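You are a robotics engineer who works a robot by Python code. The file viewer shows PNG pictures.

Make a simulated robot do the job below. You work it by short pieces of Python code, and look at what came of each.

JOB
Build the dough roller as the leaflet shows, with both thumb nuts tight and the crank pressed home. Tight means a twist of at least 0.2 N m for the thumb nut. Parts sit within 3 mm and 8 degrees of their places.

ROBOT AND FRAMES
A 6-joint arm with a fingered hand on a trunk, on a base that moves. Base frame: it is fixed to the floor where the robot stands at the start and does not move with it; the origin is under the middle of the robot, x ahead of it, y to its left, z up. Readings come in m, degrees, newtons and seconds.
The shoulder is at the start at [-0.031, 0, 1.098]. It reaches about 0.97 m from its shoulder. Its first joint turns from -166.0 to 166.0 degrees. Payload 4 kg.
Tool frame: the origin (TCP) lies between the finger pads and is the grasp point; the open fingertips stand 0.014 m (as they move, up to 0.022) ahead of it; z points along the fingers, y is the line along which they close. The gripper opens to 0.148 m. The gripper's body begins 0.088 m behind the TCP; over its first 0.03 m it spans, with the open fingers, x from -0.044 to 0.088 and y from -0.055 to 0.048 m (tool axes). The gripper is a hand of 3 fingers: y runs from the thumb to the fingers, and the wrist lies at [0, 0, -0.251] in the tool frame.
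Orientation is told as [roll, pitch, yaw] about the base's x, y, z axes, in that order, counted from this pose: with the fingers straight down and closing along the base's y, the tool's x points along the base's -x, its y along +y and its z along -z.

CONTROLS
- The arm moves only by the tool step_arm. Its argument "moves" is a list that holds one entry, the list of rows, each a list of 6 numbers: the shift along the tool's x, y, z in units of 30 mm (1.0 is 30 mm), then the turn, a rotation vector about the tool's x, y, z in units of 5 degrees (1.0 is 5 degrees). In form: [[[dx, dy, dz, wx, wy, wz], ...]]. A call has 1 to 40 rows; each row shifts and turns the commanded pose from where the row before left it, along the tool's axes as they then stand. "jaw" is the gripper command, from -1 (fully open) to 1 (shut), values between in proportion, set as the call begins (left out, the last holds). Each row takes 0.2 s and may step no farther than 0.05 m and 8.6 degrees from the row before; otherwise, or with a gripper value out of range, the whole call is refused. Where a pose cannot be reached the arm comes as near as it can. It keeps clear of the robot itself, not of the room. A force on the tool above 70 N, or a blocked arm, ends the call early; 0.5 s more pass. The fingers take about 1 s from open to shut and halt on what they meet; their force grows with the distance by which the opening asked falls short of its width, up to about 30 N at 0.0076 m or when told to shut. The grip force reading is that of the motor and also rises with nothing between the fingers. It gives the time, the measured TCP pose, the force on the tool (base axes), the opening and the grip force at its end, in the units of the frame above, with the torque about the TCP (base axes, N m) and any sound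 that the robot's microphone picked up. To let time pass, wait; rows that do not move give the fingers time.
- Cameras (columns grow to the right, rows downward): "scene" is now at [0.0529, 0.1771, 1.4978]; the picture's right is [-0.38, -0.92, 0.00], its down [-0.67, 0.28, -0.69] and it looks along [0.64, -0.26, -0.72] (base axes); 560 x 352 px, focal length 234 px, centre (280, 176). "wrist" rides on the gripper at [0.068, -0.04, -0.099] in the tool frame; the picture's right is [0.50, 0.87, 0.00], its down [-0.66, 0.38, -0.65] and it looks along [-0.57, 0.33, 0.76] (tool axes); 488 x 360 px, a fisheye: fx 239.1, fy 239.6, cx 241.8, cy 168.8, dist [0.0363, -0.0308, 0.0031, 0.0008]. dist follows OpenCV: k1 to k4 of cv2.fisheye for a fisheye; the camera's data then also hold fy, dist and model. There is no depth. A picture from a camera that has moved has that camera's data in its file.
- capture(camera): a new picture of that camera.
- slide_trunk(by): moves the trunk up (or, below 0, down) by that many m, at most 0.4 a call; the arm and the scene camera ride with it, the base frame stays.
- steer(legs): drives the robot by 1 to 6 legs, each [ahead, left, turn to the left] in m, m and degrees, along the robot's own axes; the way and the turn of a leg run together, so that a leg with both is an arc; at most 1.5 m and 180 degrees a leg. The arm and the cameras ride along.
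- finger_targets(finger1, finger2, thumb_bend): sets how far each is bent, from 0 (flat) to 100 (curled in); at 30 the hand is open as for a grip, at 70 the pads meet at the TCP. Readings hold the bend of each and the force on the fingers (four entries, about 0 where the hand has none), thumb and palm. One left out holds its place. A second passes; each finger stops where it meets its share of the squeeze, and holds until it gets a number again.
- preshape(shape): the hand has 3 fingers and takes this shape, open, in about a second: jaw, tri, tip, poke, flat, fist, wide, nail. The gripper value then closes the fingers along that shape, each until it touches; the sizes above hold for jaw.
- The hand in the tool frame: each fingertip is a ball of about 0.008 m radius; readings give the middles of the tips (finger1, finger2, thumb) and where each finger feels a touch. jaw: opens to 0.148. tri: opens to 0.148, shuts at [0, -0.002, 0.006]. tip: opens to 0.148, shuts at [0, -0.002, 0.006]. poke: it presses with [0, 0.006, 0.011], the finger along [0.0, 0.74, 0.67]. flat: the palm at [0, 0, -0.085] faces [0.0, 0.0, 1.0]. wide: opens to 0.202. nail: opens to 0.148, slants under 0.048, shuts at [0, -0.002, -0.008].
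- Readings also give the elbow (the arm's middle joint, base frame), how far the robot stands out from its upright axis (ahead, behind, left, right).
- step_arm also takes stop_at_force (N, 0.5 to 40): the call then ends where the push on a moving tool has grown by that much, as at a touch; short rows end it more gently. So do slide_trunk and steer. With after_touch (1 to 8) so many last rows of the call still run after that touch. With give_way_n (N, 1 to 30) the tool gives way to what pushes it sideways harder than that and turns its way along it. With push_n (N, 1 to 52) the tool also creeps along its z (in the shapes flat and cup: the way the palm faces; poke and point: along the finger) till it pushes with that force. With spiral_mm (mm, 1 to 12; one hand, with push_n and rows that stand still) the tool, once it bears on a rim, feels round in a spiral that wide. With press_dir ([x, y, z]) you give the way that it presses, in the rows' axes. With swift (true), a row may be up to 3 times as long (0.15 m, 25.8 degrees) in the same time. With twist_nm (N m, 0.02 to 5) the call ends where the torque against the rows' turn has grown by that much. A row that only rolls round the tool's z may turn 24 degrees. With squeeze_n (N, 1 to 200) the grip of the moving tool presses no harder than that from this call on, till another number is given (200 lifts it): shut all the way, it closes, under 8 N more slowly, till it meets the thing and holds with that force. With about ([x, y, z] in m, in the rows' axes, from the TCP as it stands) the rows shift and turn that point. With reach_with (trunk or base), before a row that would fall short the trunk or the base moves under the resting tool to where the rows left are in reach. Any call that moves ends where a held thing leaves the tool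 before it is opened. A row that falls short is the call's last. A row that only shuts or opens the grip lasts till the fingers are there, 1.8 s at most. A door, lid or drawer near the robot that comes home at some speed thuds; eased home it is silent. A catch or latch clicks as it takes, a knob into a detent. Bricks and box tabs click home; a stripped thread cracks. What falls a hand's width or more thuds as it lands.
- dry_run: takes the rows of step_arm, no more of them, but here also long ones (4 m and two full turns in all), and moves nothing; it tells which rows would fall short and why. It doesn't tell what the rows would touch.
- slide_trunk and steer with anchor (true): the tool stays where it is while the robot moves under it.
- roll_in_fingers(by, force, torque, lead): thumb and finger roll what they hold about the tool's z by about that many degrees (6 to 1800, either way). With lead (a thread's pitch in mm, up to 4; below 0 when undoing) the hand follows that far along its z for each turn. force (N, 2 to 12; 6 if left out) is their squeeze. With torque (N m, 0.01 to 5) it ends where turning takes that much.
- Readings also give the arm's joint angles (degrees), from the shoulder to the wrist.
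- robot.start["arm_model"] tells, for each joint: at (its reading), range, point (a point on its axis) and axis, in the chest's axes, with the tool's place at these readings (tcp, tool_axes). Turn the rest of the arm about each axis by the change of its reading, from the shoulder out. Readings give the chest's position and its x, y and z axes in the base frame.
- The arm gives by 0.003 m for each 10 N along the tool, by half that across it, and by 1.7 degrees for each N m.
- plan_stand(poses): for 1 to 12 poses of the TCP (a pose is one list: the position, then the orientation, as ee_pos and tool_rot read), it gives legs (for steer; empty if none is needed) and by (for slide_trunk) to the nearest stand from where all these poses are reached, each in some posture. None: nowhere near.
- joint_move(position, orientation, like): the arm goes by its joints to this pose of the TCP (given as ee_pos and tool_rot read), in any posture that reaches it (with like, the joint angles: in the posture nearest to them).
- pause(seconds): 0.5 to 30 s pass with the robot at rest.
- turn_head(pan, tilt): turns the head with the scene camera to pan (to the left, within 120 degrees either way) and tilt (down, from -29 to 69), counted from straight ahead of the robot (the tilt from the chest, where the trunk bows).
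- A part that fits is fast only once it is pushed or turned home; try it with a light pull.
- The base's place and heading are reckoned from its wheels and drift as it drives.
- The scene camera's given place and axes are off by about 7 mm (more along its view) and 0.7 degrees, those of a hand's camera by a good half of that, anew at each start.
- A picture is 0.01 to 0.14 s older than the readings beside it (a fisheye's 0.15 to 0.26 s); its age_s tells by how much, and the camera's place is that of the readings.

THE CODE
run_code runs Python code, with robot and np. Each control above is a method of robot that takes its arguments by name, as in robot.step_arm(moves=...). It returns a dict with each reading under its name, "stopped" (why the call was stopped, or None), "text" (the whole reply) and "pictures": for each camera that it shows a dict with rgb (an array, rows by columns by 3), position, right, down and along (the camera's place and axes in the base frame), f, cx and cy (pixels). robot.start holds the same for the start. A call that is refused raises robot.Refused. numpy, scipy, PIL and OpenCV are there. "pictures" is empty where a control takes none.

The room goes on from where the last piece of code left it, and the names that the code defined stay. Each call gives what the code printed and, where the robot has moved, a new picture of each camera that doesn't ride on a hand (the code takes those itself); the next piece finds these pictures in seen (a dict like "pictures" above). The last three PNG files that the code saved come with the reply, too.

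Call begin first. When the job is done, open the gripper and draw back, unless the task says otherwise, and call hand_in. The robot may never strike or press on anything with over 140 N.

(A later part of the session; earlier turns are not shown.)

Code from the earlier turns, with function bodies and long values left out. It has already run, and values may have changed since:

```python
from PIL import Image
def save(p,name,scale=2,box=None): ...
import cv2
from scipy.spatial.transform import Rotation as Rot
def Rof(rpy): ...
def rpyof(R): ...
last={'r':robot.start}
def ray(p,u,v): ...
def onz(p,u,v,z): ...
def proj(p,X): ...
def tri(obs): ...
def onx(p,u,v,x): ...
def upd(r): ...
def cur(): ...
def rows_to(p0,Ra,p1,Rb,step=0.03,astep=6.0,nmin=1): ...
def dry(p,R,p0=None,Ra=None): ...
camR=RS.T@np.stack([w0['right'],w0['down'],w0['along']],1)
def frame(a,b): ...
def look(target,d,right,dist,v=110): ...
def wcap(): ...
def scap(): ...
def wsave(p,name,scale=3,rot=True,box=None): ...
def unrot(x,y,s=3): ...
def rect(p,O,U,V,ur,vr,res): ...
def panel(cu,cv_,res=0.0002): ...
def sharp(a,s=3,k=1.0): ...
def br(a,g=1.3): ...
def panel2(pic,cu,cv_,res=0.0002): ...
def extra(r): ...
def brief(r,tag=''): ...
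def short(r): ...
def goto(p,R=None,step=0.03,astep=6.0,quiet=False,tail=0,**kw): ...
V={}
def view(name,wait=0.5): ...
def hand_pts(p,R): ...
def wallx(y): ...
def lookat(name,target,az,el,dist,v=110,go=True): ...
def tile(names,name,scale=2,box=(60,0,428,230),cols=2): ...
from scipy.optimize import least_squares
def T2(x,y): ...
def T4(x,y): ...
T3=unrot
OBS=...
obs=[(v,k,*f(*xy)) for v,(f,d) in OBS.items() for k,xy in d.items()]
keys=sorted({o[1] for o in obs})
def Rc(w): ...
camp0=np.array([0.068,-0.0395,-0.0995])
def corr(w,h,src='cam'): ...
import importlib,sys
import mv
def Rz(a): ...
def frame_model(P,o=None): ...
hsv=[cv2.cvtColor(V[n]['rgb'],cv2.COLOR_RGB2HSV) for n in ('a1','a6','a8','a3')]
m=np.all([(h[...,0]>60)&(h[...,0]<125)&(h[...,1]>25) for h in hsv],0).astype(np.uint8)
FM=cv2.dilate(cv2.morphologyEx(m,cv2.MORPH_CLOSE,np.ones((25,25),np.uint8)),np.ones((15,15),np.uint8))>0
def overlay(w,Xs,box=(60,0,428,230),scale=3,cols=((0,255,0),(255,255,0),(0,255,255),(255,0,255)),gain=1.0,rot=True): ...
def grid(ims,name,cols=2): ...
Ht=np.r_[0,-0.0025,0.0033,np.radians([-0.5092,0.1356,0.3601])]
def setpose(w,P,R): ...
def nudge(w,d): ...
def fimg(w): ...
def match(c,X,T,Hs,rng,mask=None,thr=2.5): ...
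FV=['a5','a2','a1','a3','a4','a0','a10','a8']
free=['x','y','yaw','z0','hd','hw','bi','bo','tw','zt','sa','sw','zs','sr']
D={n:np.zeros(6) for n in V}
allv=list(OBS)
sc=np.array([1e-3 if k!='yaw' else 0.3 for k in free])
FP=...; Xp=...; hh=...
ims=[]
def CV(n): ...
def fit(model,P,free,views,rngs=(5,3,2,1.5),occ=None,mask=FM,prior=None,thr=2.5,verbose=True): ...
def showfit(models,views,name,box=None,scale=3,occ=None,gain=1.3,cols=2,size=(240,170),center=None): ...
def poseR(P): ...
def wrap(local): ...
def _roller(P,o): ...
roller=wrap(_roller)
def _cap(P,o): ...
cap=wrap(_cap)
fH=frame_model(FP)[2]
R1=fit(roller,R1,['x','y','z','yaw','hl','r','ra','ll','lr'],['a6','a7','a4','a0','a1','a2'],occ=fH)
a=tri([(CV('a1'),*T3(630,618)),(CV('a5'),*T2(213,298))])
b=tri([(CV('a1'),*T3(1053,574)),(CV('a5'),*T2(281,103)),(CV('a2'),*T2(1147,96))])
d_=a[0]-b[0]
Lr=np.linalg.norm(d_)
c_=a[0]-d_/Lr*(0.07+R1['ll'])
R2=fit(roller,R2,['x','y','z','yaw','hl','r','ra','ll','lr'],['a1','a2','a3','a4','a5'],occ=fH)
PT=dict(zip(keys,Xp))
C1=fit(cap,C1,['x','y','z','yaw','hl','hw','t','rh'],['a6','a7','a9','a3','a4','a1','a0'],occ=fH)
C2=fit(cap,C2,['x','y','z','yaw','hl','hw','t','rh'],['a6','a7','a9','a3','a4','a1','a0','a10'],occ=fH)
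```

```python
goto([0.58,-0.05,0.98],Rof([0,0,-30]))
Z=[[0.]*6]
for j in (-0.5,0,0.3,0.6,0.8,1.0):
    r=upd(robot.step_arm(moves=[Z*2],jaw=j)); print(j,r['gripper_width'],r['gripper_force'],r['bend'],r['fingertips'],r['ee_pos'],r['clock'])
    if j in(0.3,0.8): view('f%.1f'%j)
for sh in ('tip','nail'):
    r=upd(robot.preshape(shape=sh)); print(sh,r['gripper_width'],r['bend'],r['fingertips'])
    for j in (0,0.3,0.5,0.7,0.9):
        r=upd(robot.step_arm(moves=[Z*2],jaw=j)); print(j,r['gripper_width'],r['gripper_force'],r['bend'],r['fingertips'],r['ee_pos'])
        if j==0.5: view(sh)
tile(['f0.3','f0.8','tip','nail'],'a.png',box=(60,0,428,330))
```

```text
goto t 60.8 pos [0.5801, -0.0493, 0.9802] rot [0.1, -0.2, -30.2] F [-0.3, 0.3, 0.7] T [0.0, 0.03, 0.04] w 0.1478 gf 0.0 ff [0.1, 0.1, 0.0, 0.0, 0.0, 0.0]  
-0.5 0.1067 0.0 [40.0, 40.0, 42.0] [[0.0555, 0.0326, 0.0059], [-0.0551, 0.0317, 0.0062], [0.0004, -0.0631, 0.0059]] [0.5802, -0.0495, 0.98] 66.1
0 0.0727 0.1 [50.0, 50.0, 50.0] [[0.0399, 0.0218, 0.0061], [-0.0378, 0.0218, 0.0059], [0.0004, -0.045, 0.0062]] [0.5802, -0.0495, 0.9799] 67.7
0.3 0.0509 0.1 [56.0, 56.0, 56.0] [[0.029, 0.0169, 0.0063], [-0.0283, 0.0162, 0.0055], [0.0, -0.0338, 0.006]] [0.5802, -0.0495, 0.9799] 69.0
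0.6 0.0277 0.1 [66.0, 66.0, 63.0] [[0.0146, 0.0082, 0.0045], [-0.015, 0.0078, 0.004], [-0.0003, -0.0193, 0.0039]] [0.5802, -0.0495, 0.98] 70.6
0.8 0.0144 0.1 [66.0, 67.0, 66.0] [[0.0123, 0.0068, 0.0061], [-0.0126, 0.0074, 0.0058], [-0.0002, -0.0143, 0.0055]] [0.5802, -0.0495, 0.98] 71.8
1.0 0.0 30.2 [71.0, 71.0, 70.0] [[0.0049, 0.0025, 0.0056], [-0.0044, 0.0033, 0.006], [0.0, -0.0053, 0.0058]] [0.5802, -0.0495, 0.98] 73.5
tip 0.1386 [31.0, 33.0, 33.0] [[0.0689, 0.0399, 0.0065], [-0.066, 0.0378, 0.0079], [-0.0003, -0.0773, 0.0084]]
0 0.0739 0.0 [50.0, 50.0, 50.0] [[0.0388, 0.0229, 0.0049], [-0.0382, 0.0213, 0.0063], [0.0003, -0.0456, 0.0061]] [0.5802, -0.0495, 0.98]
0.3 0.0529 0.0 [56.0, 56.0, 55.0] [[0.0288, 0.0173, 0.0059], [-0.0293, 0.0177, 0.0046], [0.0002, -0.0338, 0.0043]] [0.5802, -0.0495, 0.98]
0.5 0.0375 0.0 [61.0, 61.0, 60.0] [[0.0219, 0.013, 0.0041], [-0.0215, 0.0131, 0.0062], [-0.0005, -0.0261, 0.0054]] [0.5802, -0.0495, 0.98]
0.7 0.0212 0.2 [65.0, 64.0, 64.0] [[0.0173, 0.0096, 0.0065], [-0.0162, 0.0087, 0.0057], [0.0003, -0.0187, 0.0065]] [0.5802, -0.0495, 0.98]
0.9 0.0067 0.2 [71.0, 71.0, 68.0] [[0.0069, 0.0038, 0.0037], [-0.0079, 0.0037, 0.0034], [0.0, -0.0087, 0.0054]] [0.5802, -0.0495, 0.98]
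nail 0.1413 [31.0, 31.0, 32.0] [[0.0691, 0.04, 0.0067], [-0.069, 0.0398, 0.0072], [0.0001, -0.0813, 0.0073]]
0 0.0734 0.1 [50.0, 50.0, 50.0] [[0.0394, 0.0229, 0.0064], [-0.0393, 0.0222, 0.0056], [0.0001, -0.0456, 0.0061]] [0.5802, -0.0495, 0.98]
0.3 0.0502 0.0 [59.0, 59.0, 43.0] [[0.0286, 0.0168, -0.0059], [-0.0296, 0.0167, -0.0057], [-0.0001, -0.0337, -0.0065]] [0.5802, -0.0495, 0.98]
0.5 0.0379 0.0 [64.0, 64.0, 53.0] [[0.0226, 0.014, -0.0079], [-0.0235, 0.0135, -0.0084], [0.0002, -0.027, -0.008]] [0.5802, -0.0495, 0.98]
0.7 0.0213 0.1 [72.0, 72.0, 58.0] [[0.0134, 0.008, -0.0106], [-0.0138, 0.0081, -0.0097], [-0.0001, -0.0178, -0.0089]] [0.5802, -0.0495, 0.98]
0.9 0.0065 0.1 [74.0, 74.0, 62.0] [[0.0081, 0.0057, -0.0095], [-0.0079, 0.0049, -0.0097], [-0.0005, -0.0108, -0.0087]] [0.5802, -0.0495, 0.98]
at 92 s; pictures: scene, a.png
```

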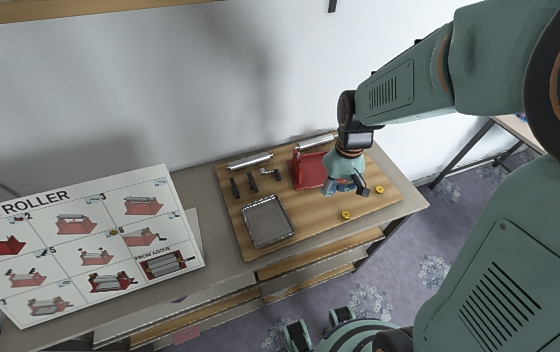

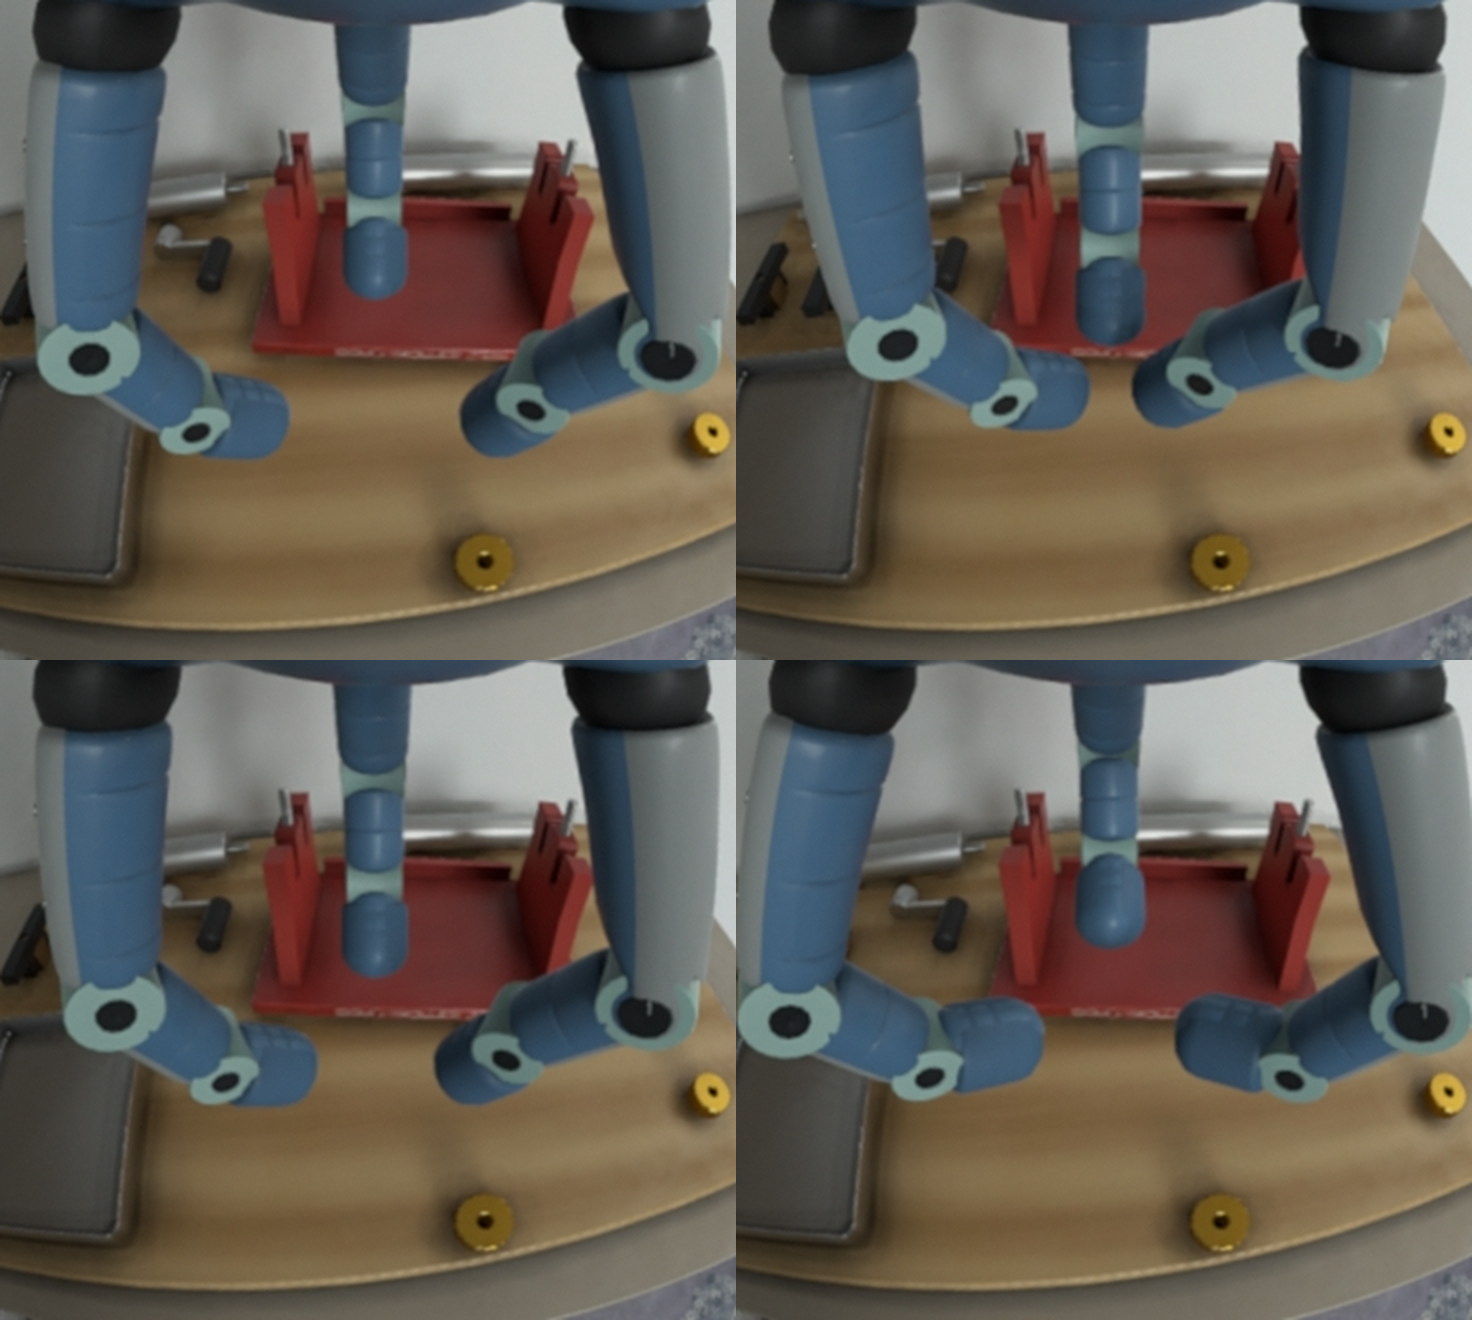

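```python
cP=camp0+camR@hh[:3]; cR=camR@Rot.from_rotvec(hh[3:]).as_matrix()
CT=setpose(V['a0'],cP,cR)
def T2b(x,y): return (428-(x%736)/2-0.5,330-(y%660)/2-0.5)
def onplane(p,u,v,P0,n):
    o,d=ray(p,u,v); return o+d*((np.array(P0)-o)@n)/(d@n)
for n,pts in (('f0.3',[(668,358),(530,410)]),('f0.8',[(1332,347),(1198,384)]),('tip',[(644,1016),(506,1059)]),('nail',[(1421,1020),(1289,1080)])):
    print(n,[onplane(CT,*T2b(*q),[0.0105,0,0],np.array([1.,0,0])) for q in pts],V[n]['tips'][2])
print('open',[onplane(CT,*T3(*q),[0.0105,0,0],np.array([1.,0,0])) for q in ((1251,631),(1207,797))])
def ball(c,r=0.008):
    o=cP; ax=(c-o); return mv.circ(c,ax,r,24)[0]
ims=[overlay(setpose(V[n],cP,cR),[ball(t) for t in V[n]['tips']],box=(120,60,370,240),scale=3) for n in ('f0.3','f0.8','tip','nail')]
grid(ims,'a.png')
upd(robot.preshape(shape='jaw'))
p0,Ra=cur(); acc=np.zeros(3); log=[]
for d in ([0.003,0,0],[-0.003,0,0],[0,0.003,0],[0,-0.003,0],[0,0,0.003],[0,0,-0.003],[0.02,0,0],[-0.02,0,0],[0.001,0,0],[-0.001,0,0]):
    acc=acc+d
    r=upd(robot.step_arm(moves=[[list(Ra.T@np.array(d)/0.03)+[0,0,0]]])); w_=view('t%d'%len(log)); log.append(w_)
    print(acc,(np.array(r['ee_pos'])-p0-acc)*1000,(w_['tp']-p0-acc)*1000,(w_['position']-w_['tR']@camp0-p0-acc)*1000,r['tool_rot'],r['joint angles'])
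```

```text
f0.3 [array([ 0.0105, -0.0595, -0.0418]), array([ 0.0105, -0.0425, -0.0139])] [ 0.     -0.0338  0.006 ]
f0.8 [array([ 0.0105, -0.048 , -0.0377]), array([ 0.0105, -0.0273, -0.0127])] [-0.0002 -0.0143  0.0055]
tip [array([ 0.0105, -0.0558, -0.0401]), array([ 0.0105, -0.0371, -0.0141])] [ 0.0006 -0.0272  0.0062]
nail [array([ 0.0105, -0.0621, -0.0429]), array([ 0.0105, -0.0477, -0.0138])] [-0.0004 -0.0258 -0.0077]
open [array([ 0.0105, -0.0663, -0.0452]), array([ 0.0105, -0.0779, -0.0154])]
[0.003 0.    0.   ] [-0.4 -0.2  0.9] [-0.5 -0.2  0.9] [-0.5229  0.734   0.5879] [0.1, -0.1, -30.1] [8.1, 3.4, 0.0, 124.2, 1.9, 43.4, -69.2]
[0. 0. 0.] [ 0.4 -0.6  0.2] [ 0.4 -0.5  0.2] [0.164  1.1841 0.7573] [0.2, -0.1, -30.1] [8.2, 3.0, 0.0, 124.7, 1.9, 43.2, -69.4]
[0.    0.003 0.   ] [ 0.4 -0.5  1.3] [ 0.5 -0.5  1.3] [0.0771 0.134  2.2879] [0.1, -0.1, -30.1] [7.7, 2.9, 0.0, 124.9, 1.8, 43.2, -68.8]
[0. 0. 0.] [-0.3 -1.3  1.4] [-0.4 -1.3  1.4] [-0.2229 -0.466   1.9879] [0.2, -0.1, -30.1] [8.3, 3.0, 0.0, 124.7, 2.0, 43.2, -69.5]
[0.    0.    0.003] [ 0.8 -0.1  0. ] [ 0.9 -0.1 -0.2] [-0.1229  0.134  -0.0121] [0.2, -0.1, -30.1] [8.3, 2.8, 0.0, 124.6, 1.9, 43.6, -69.4]
[0. 0. 0.] [ 1.2 -0.2  0.6] [ 1.1 -0.2  0.7] [-0.4229  1.334   1.2879] [0.1, -0.1, -30.1] [8.3, 3.1, 0.0, 124.8, 1.9, 43.1, -69.5]
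[0.02 0.   0.  ] [-0.6 -1.   0.5] [-0.3 -1.   0.4] [-0.2229  0.434   0.5879] [0.1, -0.1, -30.1] [7.8, 5.5, 0.0, 121.1, 1.8, 44.4, -68.9]
[0. 0. 0.] [-0.7 -0.8  0.2] [-0.3 -1.   0.1] [-1.2229  0.834   1.2879] [0.2, -0.2, -30.1] [8.2, 2.9, 0.0, 125.0, 2.0, 43.0, -69.5]
[0.001 0.    0.   ] [ 0.2 -1.   0.6] [ 0.2 -1.   0.6] [0.3771 1.034  1.2879] [0.1, -0.1, -30.1] [8.3, 3.1, 0.0, 124.7, 1.9, 43.2, -69.5]
[0. 0. 0.] [0.1 0.4 0.7] [0.1 0.4 0.7] [-1.5229  1.534   1.0879] [0.1, -0.1, -30.1] [8.1, 3.0, 0.0, 124.9, 1.9, 43.1, -69.3]
at 103 s; pictures: scene, a.png
```

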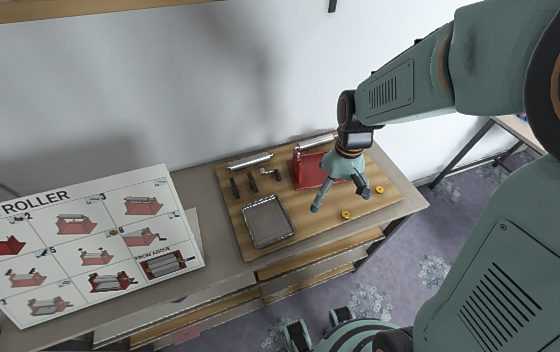

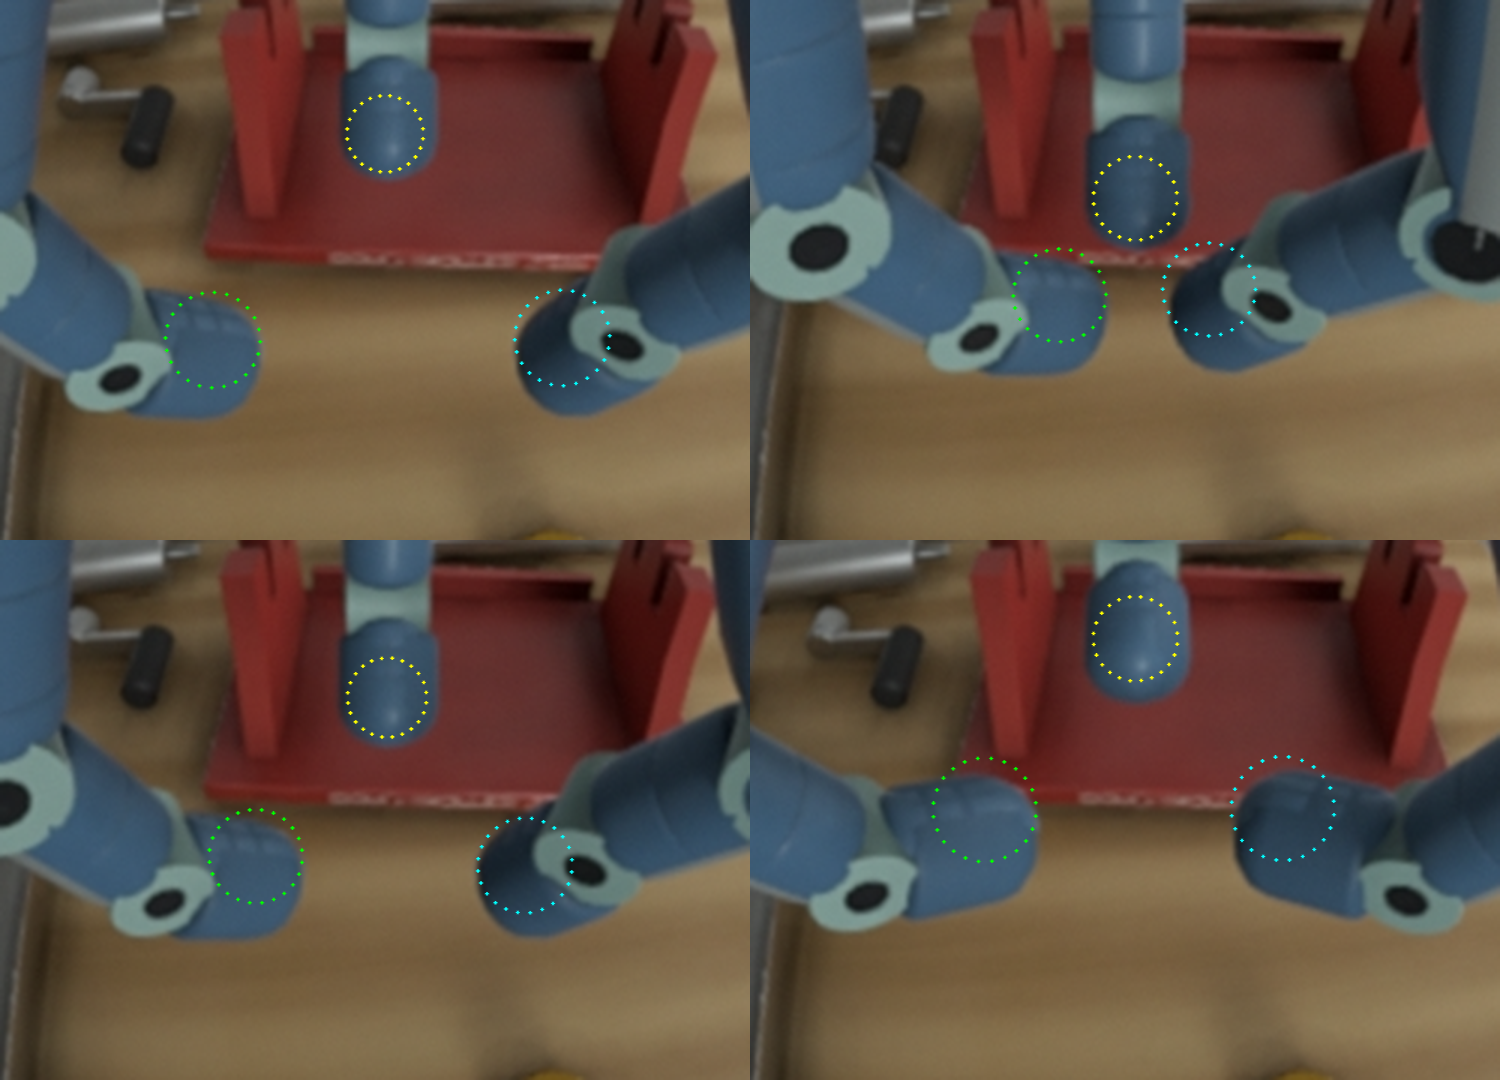

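```python
def shift(a,b,box):
    A=cv2.cvtColor(a['rgb'],cv2.COLOR_RGB2GRAY).astype(np.float32)[box[1]:box[3],box[0]:box[2]]; B=cv2.cvtColor(b['rgb'],cv2.COLOR_RGB2GRAY).astype(np.float32)[box[1]:box[3],box[0]:box[2]]
    Wm=np.eye(2,3,dtype=np.float32); cc,Wm=cv2.findTransformECC(A,B,Wm,cv2.MOTION_TRANSLATION,(3,100,1e-6),None,3); return Wm[:,2]
for i in range(10):
    print(i,shift(log[1],log[i],(165,25,210,70)),shift(log[1],log[i],(160,140,220,200)),shift(log[1],log[i],(265,140,330,200)))
```

```text
0 [-0.5455 -2.8538] [-0.5545 -1.4338] [ 0.1557 -1.3655]
1 [0. 0.] [0. 0.] [ 0. -0.]
2 [-2.9062  0.5015] [-2.5658  0.245 ] [-2.1042  0.3064]
3 [0.5259 0.0118] [0.1224 0.0358] [0.3015 0.1328]
4 [ 0.891  -0.3298] [ 0.2292 -0.9903] [ 0.0539 -0.8715]
5 [0.3951 0.1081] [-0.4064  0.4708] [0.443  0.5079]
Traceback (most recent call last):
  File "code24", line 6, in <module>
    print(i,shift(log[1],log[i],(165,25,210,70)),shift(log[1],log[i],(160,140,220,200)),shift(log[1],log[i],(265,140,330,200)))
            ~~~~~^^^^^^^^^^^^^^^^^^^^^^^^^^^^^^^
  File "code24", line 4, in shift
    Wm=np.eye(2,3,dtype=np.float32); cc,Wm=cv2.findTransformECC(A,B,Wm,cv2.MOTION_TRANSLATION,(3,100,1e-6),None,3); return Wm[:,2]
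                                           ~~~~~~~~~~~~~~~~~~~~^^^^^^^^^^^^^^^^^^^^^^^^^^^^^^^^^^^^^^^^^^^^^^^^^^^
cv2.error: OpenCV(4.12.0) /io/opencv/modules/video/src/ecc.cpp:589: error: (-7:Iterations do not converge) The algorithm stopped before its convergence. The correlation is going to be minimized. Images may be uncorrelated or non-overlapped in function 'findTransformECC'
at 103 s; pictures: none, as the robot has not moved
```

```python
for i in (3,5,7,9,8):
    print(i,shift(log[1],log[i],(165,25,210,70)),shift(log[1],log[i],(160,140,220,200)),shift(log[1],log[i],(265,140,330,200)))
def fmask(w,dil=13):
    h=cv2.cvtColor(cv2.GaussianBlur(w['rgb'],(0,0),1.0),cv2.COLOR_RGB2HSV)
    m=((h[...,0]>60)&(h[...,0]<120)&(h[...,1]>38)).astype(np.uint8)
    m=cv2.morphologyEx(m,cv2.MORPH_OPEN,np.ones((3,3),np.uint8))
    m=cv2.dilate(cv2.morphologyEx(m,cv2.MORPH_CLOSE,np.ones((15,15),np.uint8)),np.ones((dil,dil),np.uint8))>0
    m[275:]=True
    return m
def track(w,models,occ=None,mask=None,rngs=(3,2,1.5),sig=(0.001,0.0015),verbose=False):
    """refine the camera pose of a wrist picture against known models"""
    fimg(w); c0=corr(w,hh,'tool'); d=np.zeros(6)
    if mask is None: mask=fmask(w)
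    for rng in rngs:
        c=nudge(c0,d); MM=[m(P,c['position']) for m,P in models]
        X=np.vstack([a[0] for a in MM]);T=np.vstack([a[1] for a in MM]);Hs=sum([a[2] for a in MM],[])+(occ or [])
        idx,e,nn=match(c,X,T,Hs,rng,mask)
        so=least_squares(lambda x:np.r_[((proj(nudge(c0,x*1e-3),X[idx])-e)*nn).sum(1)/0.6,x*1e-3/np.repeat(sig,3)],d*1e3,loss='cauchy'); d=so.x*1e-3
    c=nudge(c0,d); R=Rc(c)@cR.T; c['vp']=c['position']-R@cP; c['vR']=R
    if verbose: print('track n',len(idx),'med %.2f'%(np.median(np.abs(so.fun))*0.6),'vis-read mm',(c['vp']-w['tp'])*1000,'deg',np.degrees(d[3:]))
    return c
acc=np.cumsum([[0.003,0,0],[-0.003,0,0],[0,0.003,0],[0,-0.003,0],[0,0,0.003],[0,0,-0.003],[0.02,0,0],[-0.02,0,0],[0.001,0,0],[-0.001,0,0]],0)
for i in range(10):
    c=track(log[i],[(frame_model,FP),(cap,C2)]); print(i,(c['vp']-p0-acc[i])*1000,(log[i]['tp']-p0-acc[i])*1000,rpyof(c['vR']).round(2))
```

```text
3 [0.5259 0.0118] [0.1224 0.0358] [0.3015 0.1328]
5 [0.3951 0.1081] [-0.4064  0.4708] [0.443  0.5079]
7 [0.3602 0.923 ] [0.29   0.9795] [0.2268 0.8298]
9 [-0.7537  0.5253] [-0.6202  0.7204] [-0.4365  0.6183]
8 [ 0.5011 -0.2497] [0.1552 0.0797] [0.6252 0.2842]
0 [0.5209 0.3389 1.4589] [-0.5 -0.2  0.9] [  0.11  -0.1  -30.07]
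1 [0.7962 0.0039 1.5375] [ 0.4 -0.5  0.2] [  0.25  -0.11 -30.09]
2 [ 0.5341 -0.2069  1.6279] [ 0.5 -0.5  1.3] [  0.1   -0.11 -30.08]
3 [ 0.3676 -0.3067  1.5475] [-0.4 -1.3  1.4] [  0.12  -0.11 -30.08]
4 [ 0.5798 -0.3196  0.4176] [ 0.9 -0.1 -0.2] [  0.08  -0.11 -30.07]
5 [ 1.0497 -0.328   1.0398] [ 1.1 -0.2  0.7] [  0.1   -0.11 -30.09]
6 [ 0.6731 -0.4273  1.2433] [-0.3 -1.   0.4] [  0.1   -0.11 -30.07]
7 [-0.1675 -0.2388  1.0756] [-0.3 -1.   0.1] [  0.12  -0.11 -30.09]
8 [ 0.1289 -0.4834  1.0904] [ 0.2 -1.   0.6] [  0.13  -0.1  -30.1 ]
9 [0.471  0.6498 1.0294] [0.1 0.4 0.7] [  0.09  -0.11 -30.07]
at 103 s; pictures: none, as the robot has not moved
```

```python
eb=np.array([np.cos(np.radians(6.7)),np.sin(np.radians(6.7)),0])
for n,f,pts in (('a1',T3,[(10,609),(1150,536)]),('a6',T4,[(130,249),(700,205),(1270,178)]),('a7',T4,[(400,5),(800,270),(1230,535)]),('a5',T2,[(266,62),(140,290)])):
    for q in pts:
        X=onz(CV(n),*f(*q),0.8305); print(n,X,(X-[R1['x'],R1['y'],0])@eb)
print((np.array([R2['x']-R1['x'],R2['y']-R1['y'],0]))@eb)
def _crank(P,o):
    # local x: hub axis (toward the socket mouth), local -y: arm
    r,hl,a,rh,gl,ta=P['r'],P['hl'],P['a'],P['rh'],P['gl'],P['ta']
    L=mv.sil((0,0,0),(hl,0,0),r,o,6,0.12)+[mv.circ((hl,0,0),(1,0,0),r,14)]
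    x0=-ta
    L+=mv.sil((x0,-a,0),(x0-gl,-a,0),rh,o,10,0.12)+[mv.circ((x0-gl,-a,0),(1,0,0),rh*0.95,14),mv.circ((x0,-a,0),(1,0,0),rh*0.95,14)]
    aw=P['aw']
    for x in (0,-ta):
        for z in (aw,-aw): L.append(mv.seg((x,-r-0.002,z),(x,-a+rh+0.002,z),5,0.1))
    L+=[mv.circ((x0,0,0),(1,0,0),P['rb'],14)]
    return L,[mv.cylv((0,0,0),(hl,0,0),r),mv.cylv((x0,0,0),(0,0,0),P['rb']),mv.cylv((x0,-a,0),(x0-gl,-a,0),rh),mv.boxv((-ta,-a,-aw),(0,0,aw))]
crank=wrap(_crank)
hub=tri([(CV('a6'),*T4(910,515)),(CV('a7'),*T4(783,597))]); he=tri([(CV('a6'),*T4(1163,713)),(CV('a7'),*T4(748,872))]); print(hub,he)
K=dict(x=hub[0][0]-0.008,y=hub[0][1]-0.001,z=0.8595,yaw=6.7,roll=0,pitch=0,r=0.009,hl=0.016,a=0.045,rh=0.008,gl=0.04,ta=0.005,aw=0.005,rb=0.008)
K=fit(crank,K,['x','y','z','yaw','r','hl','a','rh','gl','ta','aw','rb'],['a6','a7','a9','a10','a2','a0'],occ=fH)
showfit([(crank,K)],['a6','a7','a9','a10'],'a.png',occ=fH,scale=6,size=(120,100))
```

```text
a1 [0.8779 0.4871 0.8305] 0.08901999766097056
a1 [ 0.9391 -0.3398  0.8305] 0.053323845807387596
a6 [0.8895 0.3472 0.8305] 0.08423549779338117
a6 [0.9074 0.1498 0.8305] 0.0788980847759995
a6 [ 0.9219 -0.0628  0.8305] 0.06853079433777659
a7 [0.8756 0.5254 0.8305] 0.09121515570715358
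a7 [0.8899 0.2104 0.8305] 0.06859622882263186
a7 [0.9069 0.0324 0.8305] 0.0647231556875966
a5 [ 0.9429 -0.3668  0.8305] 0.05393605903213484
a5 [ 0.9229 -0.0453  0.8305] 0.0715990161309051
0.0001657682999202988
(array([0.7794, 0.1055, 0.8601]), [[0.0, 0.2], [0.1, -0.2]]) (array([0.7284, 0.0601, 0.8622]), [[-0.1, -0.7], [-0.4, 0.4]])
n [81, 75, 77, 81, 46, 76] med px 0.43 {'x': '0.7704±0.0003', 'y': '0.1056±0.0001', 'z': '0.8621±0.0002', 'yaw': '2.4438±0.3315', 'r': '0.0086±0.0001', 'hl': '0.0141±0.0003', 'a': '0.0450±0.0002', 'rh': '0.0070±0.0001', 'gl': '0.0377±0.0002', 'ta': '0.0060±0.0003', 'aw': '0.0000±0.0002', 'rb': '0.0046±0.0002'}
at 103 s; pictures: a.png
```

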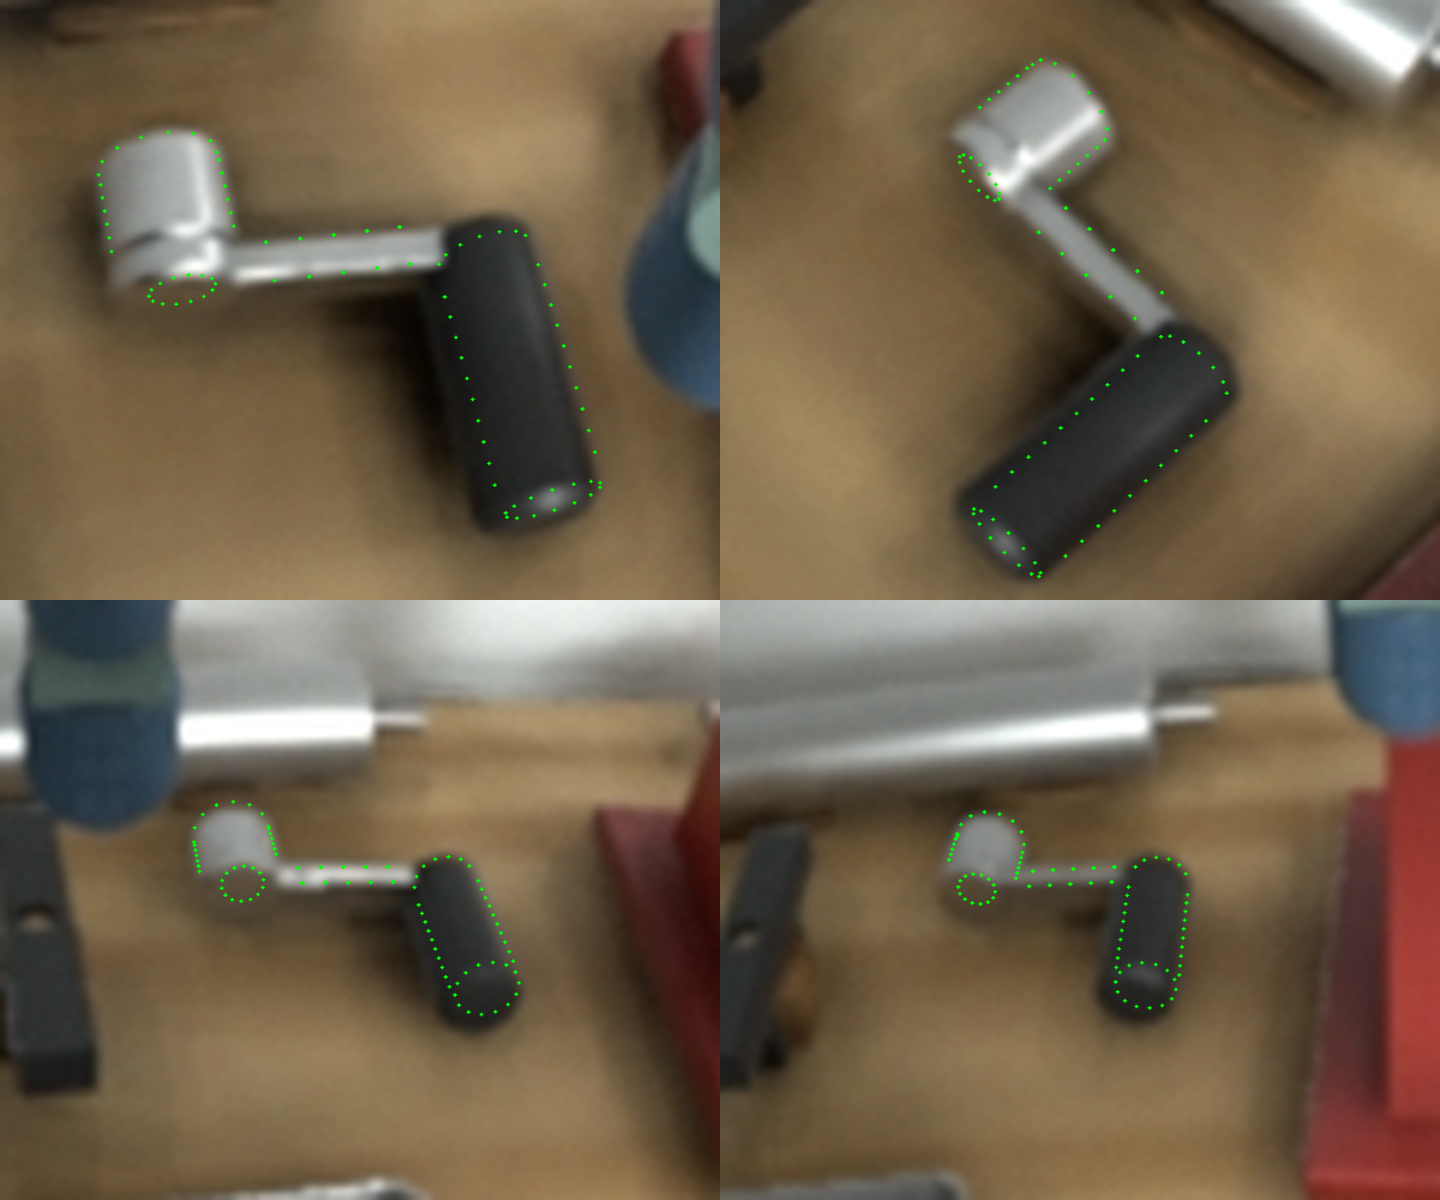

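```python
S={}
S['p'],S['R']=cur()
def mix(r,a):
    pm,Rm=np.array(r['ee_pos']),Rof(r['tool_rot'])
    S['p']=S['p']+a*(pm-S['p']); S['R']=S['R']@Rot.from_rotvec(a*Rot.from_matrix(S['R'].T@Rm).as_rotvec()).as_matrix()
def sync(): mix(last['r'],1.0)
def go(p=None,R=None,step=0.03,astep=6.0,quiet=False,tail=0,gain=0.3,**kw):
    p=S['p'].copy() if p is None else np.array(p,float); R=S['R'].copy() if R is None else R
    rows=rows_to(S['p'],S['R'],p,R,step,astep)+[[0.]*6]*tail
    while rows:
        r=upd(robot.step_arm(moves=[rows[:40]],**kw)); rows=rows[40:]
        if r['stopped'] or short(r): break
    S['p'],S['R']=p,R
    err=np.array(r['ee_pos'])-p
    if r['stopped'] or short(r) or 'push_n' in kw or 'give_way_n' in kw: sync()
    else: mix(r,gain if np.linalg.norm(err)<0.004 else 1.0)
    if not quiet or r['stopped'] or extra(r): brief(r,'go err%s'%(err*1000).round(1))
    return r
def rel(d,**kw): return go(S['p']+np.array(d),**kw)
def jawfor(r): return float(np.clip(1-(2*(r-0.008))/0.074,-1,1))
def grip(j,n=2,**kw):
    r=upd(robot.step_arm(moves=[Z*n],jaw=j,**kw)); brief(r,'grip'); print('   tips',r['fingertips']); return r
def toolR(zdir,ydir):
    Fm=frame(zdir,ydir); z,y=Fm[:,0],Fm[:,1]; return np.stack([np.cross(y,z),y,z],1)
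def hand_spheres(rs):
    out=[]
    for a,r in zip((30,150,270),np.broadcast_to(rs,3)):
        e=np.array([np.cos(np.radians(a)),np.sin(np.radians(a)),0])
        rp=np.interp(r,[0.008,0.0143,0.027,0.034,0.082],[0.044,0.048,0.0558,0.0595,0.0663]); rd=np.interp(r,[0.008,0.0143,0.027,0.034,0.082],[0.022,0.0273,0.0371,0.0425,0.0779])
        J=[(0.035,-0.09,0.014),(rp,-0.041,0.013),(rd,-0.014,0.0105),(r+0.001,0.006,0.0098)]
        for k in range(3):
            for t in np.linspace(0,1,5):
                q=np.array(J[k])*(1-t)+np.array(J[k+1])*t; out.append([*(e*q[0]+[0,0,q[1]]),q[2]])
    out+=[[0,0,-0.115,0.05],[0,0,-0.16,0.045],[0,0,-0.2,0.048],[0,0,-0.251,0.06],[0.074,-0.043,-0.105,0.022]]
    return np.array(out)
def clear(p,R,rs,objs):
    Hsp=hand_spheres(rs); X=p+Hsp[:,:3]@R.T; out={}
    for k,Hs in objs.items():
        d=np.min([ (X@E[:,:3].T+E[:,3]).max(1) for E in map(mv.hull,Hs)],0)-Hsp[:,3]; out[k]=round(float(d.min()*1000),1)
    out['board']=round(float((X[:,2]-Hsp[:,3]).min()-0.8505)*1000,1)
    out['wall']=round(float((0.914-0.075*X[:,1]-X[:,0]-Hsp[:,3]).min())*1000,1)
    return out
def objs(**kw): return {k:m(P)[2] for k,(m,P) in kw.items()}
def ex(yaw): return np.array([np.cos(np.radians(yaw)),np.sin(np.radians(yaw)),0])
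def ey(yaw): return ex(yaw+90)
ez=np.array([0,0,1.])
def xyz(P): return np.array([P['x'],P['y'],P['z']])
def tiltR(yaw,t): return toolR(ex(yaw)*np.sin(np.radians(t))-ez*np.cos(np.radians(t)),ex(yaw)*np.cos(np.radians(t))+ez*np.sin(np.radians(t)))
Rg=tiltR(R1['yaw'],3); pg=xyz(R1)-0.005*ey(R1['yaw'])+Rg@[0,0.008,-0.006]
print(pg,rpyof(Rg),clear(pg,Rg,0.044,objs(r=(roller,R1),c=(cap,C2),c1=(cap,C1),k=(crank,K),f=(frame_model,FP))))
print(dry(pg,Rg))
go([0.70,0.10,1.0],Rg,jaw=jawfor(0.044))
go(pg+[-0.01,0,0.07],Rg)
w_=view('g1'); wsave(w_,'w.png',3)
```

```text
[0.8373 0.136  0.8719] [  3.       0.     -83.1516] {'r': 5.7, 'c': 6.3, 'c1': 58.6, 'k': 5.7, 'f': 61.5, 'board': 3.3, 'wall': 19.7}
every row is in reach
fingertips at the last pose, as now bent (base frame): [[0.868, 0.212, 0.868], [0.886, 0.071, 0.868], [0.755, 0.126, 0.861]]
go err[-1.3 -1.2 -2.6] t 105.2 pos [0.6987, 0.0988, 0.9974] rot [2.6, 0.1, -82.9] F [0.3, -0.1, 0.6] T [0.0, 0.0, -0.03] w 0.0711 gf 0.0 ff [0.0, 0.0, 0.0, 0.1, 0.0, 0.0]  
go err[-1.9  1.3 -0.4] t 106.6 pos [0.8254, 0.1373, 0.9415] rot [2.9, -0.1, -82.8] F [-0.3, 0.6, 0.1] T [0.0, -0.02, 0.01] w 0.0713 gf 0.1 ff [0.0, 0.1, 0.0, 0.0, 0.0, 0.0]
at 107 s; pictures: scene, w.png
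```

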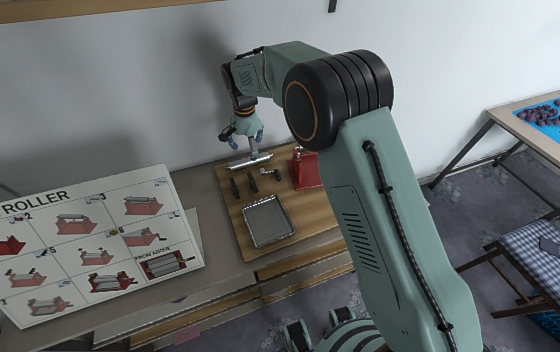

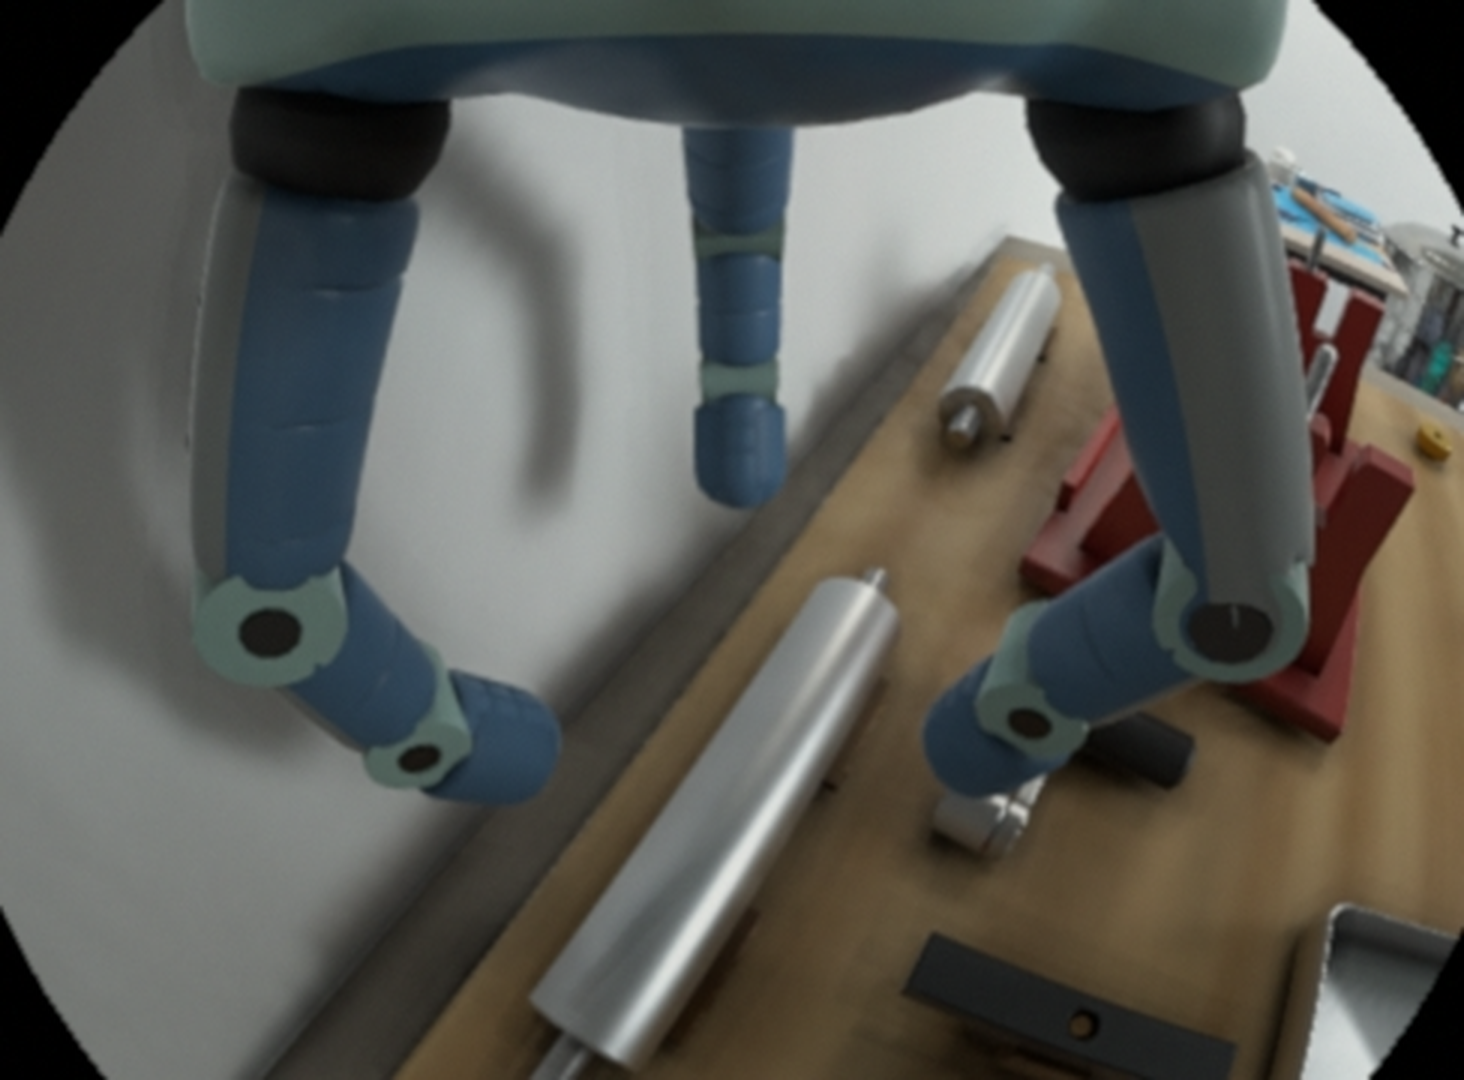

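```python
R1.update(ra=0.0044); R2.update(ra=0.0044,hl=0.0703); C2['rh']=C1['rh']=0.0042
c=track(w_,[(roller,R1),(roller,R2),(cap,C2),(frame_model,FP)],verbose=True)
showfit([(roller,R1),(roller,R2),(cap,C2),(frame_model,FP)],[corr(w_,hh,'tool')],'a.png',box=(20,0,380,300),scale=3,cols=1)
go(pg+[0,0,0.03],Rg,gain=0.6)
r=go(pg,Rg,step=0.01,stop_at_force=4,gain=0.6)
w_=view('g2'); wsave(w_,'w.png',3)
```

```text
track n 289 med 0.41 vis-read mm [ 1.1904 -0.2811  1.0254] deg [0.014  0.4446 0.1347]
go err[-0.2  0.6 -1.7] t 107.9 pos [0.8371, 0.1366, 0.9002] rot [3.0, -0.2, -82.8] F [-0.4, 0.2, -0.5] T [-0.02, -0.02, 0.03] w 0.0713 gf 0.1 ff [0.0, 0.0, 0.0, 0.0, 0.0, 0.0]  
go err[-0.3  0.4  2.4] t 109.4 pos [0.837, 0.1364, 0.8743] rot [3.0, -0.1, -83.3] F [-0.1, 0.2, -0.7] T [0.03, -0.01, -0.01] w 0.0713 gf 0.0 ff [0.1, 0.0, 0.1, 0.0, 0.0, 0.1]
at 110 s; pictures: scene, a.png, w.png
```

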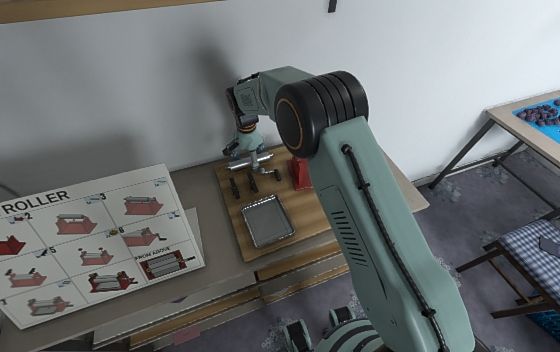

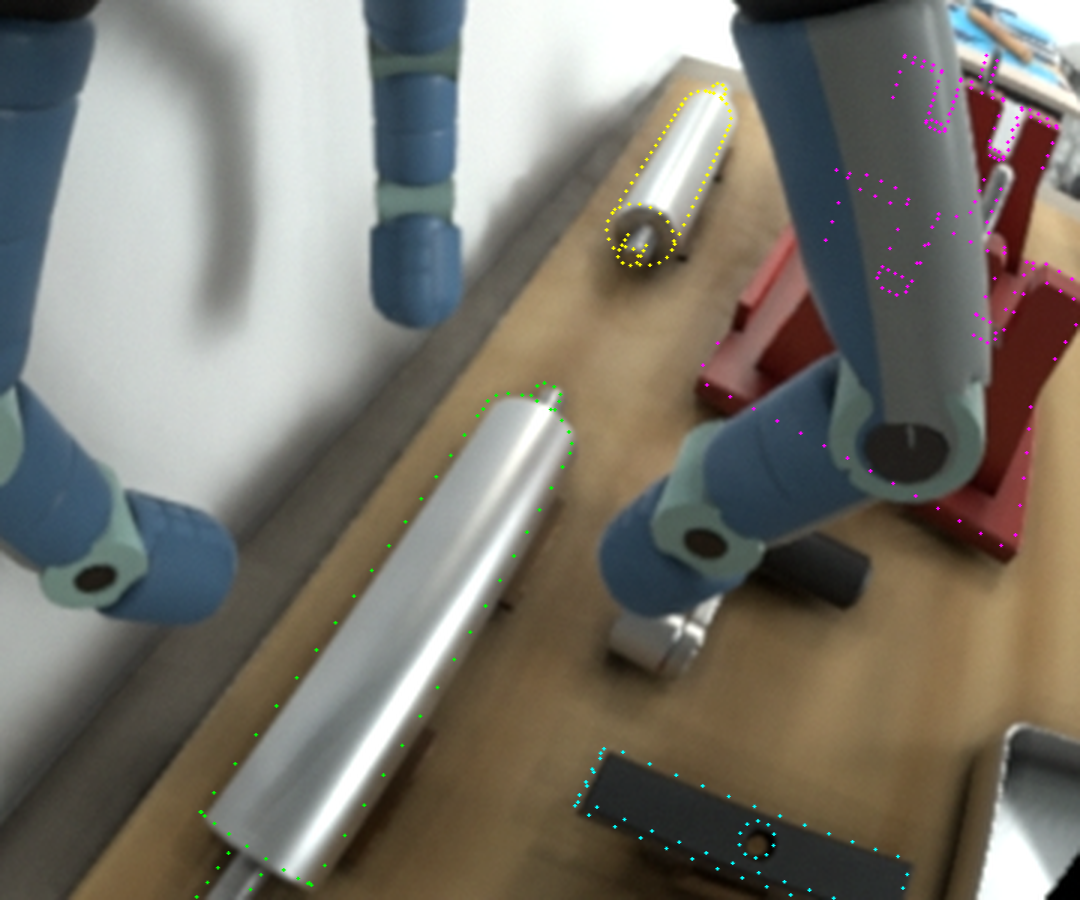

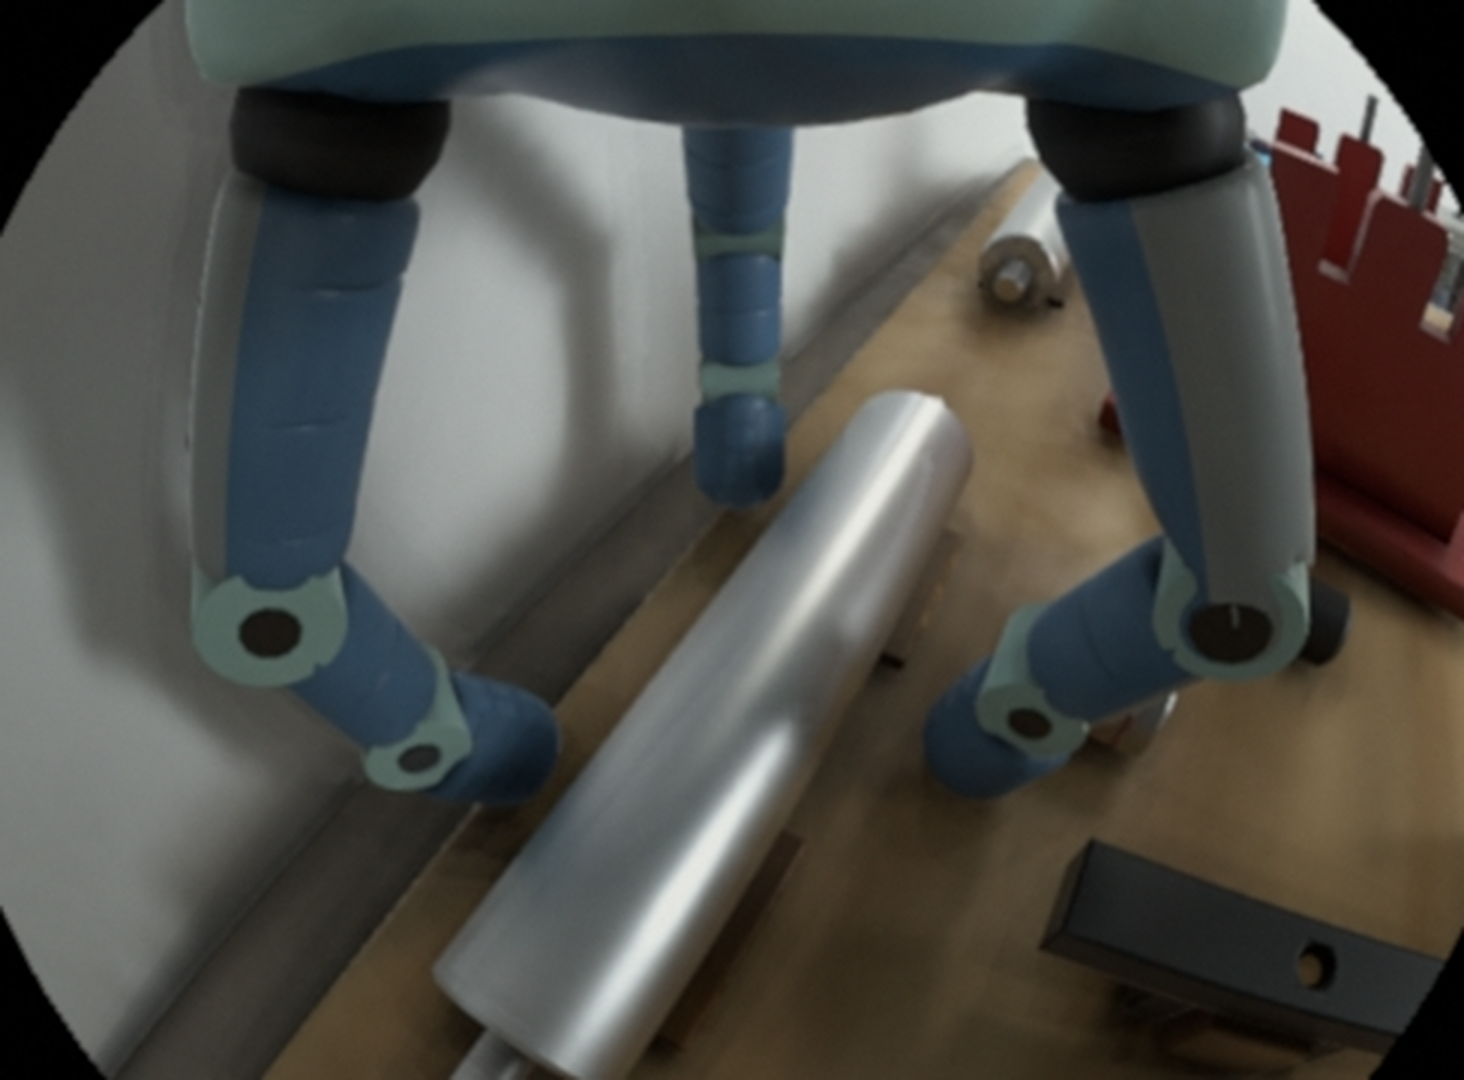

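```python
def inhand(w,model,P,free=('x','y','z','yaw','pitch'),rngs=(5,3,2,1.5),show=None,prior=None,occ=None,dil=9,**kw):
    """fit a model with the camera placed by the reading; returns world pose (by reading) """
    fimg(w); c=corr(w,hh,'tool')
    Q=fit(model,P,list(free),[c],rngs=rngs,mask=fmask(w,dil),prior=prior,occ=occ,**kw)
    if show: showfit([(model,Q)],[c],show,box=(60,0,428,260),scale=3,cols=1)
    return Q
def totool(w,Q):
    R=poseR(Q)@Q.get('R0',np.eye(3)); return w['tR'].T@(xyz(Q)-w['tp']),w['tR'].T@R
Q=inhand(w_,roller,R1,('x','y','z','yaw','roll'),show='a.png') if R1.setdefault('roll',0.)==0 else None
print(totool(w_,Q))
```

```text
n [52] med px 0.13 {'x': '0.8279±0.0001', 'y': '0.1396±0.0001', 'z': '0.8659±0.0002', 'yaw': '6.8508±0.1208', 'roll': '0.6473±0.2256'}
(array([ 0.0041, -0.0091,  0.0081]), array([[ 0.0026,  0.9999, -0.013 ],
       [ 0.9986, -0.0019,  0.0524],
       [ 0.0523, -0.0132, -0.9985]]))
at 110 s; pictures: a.png
```

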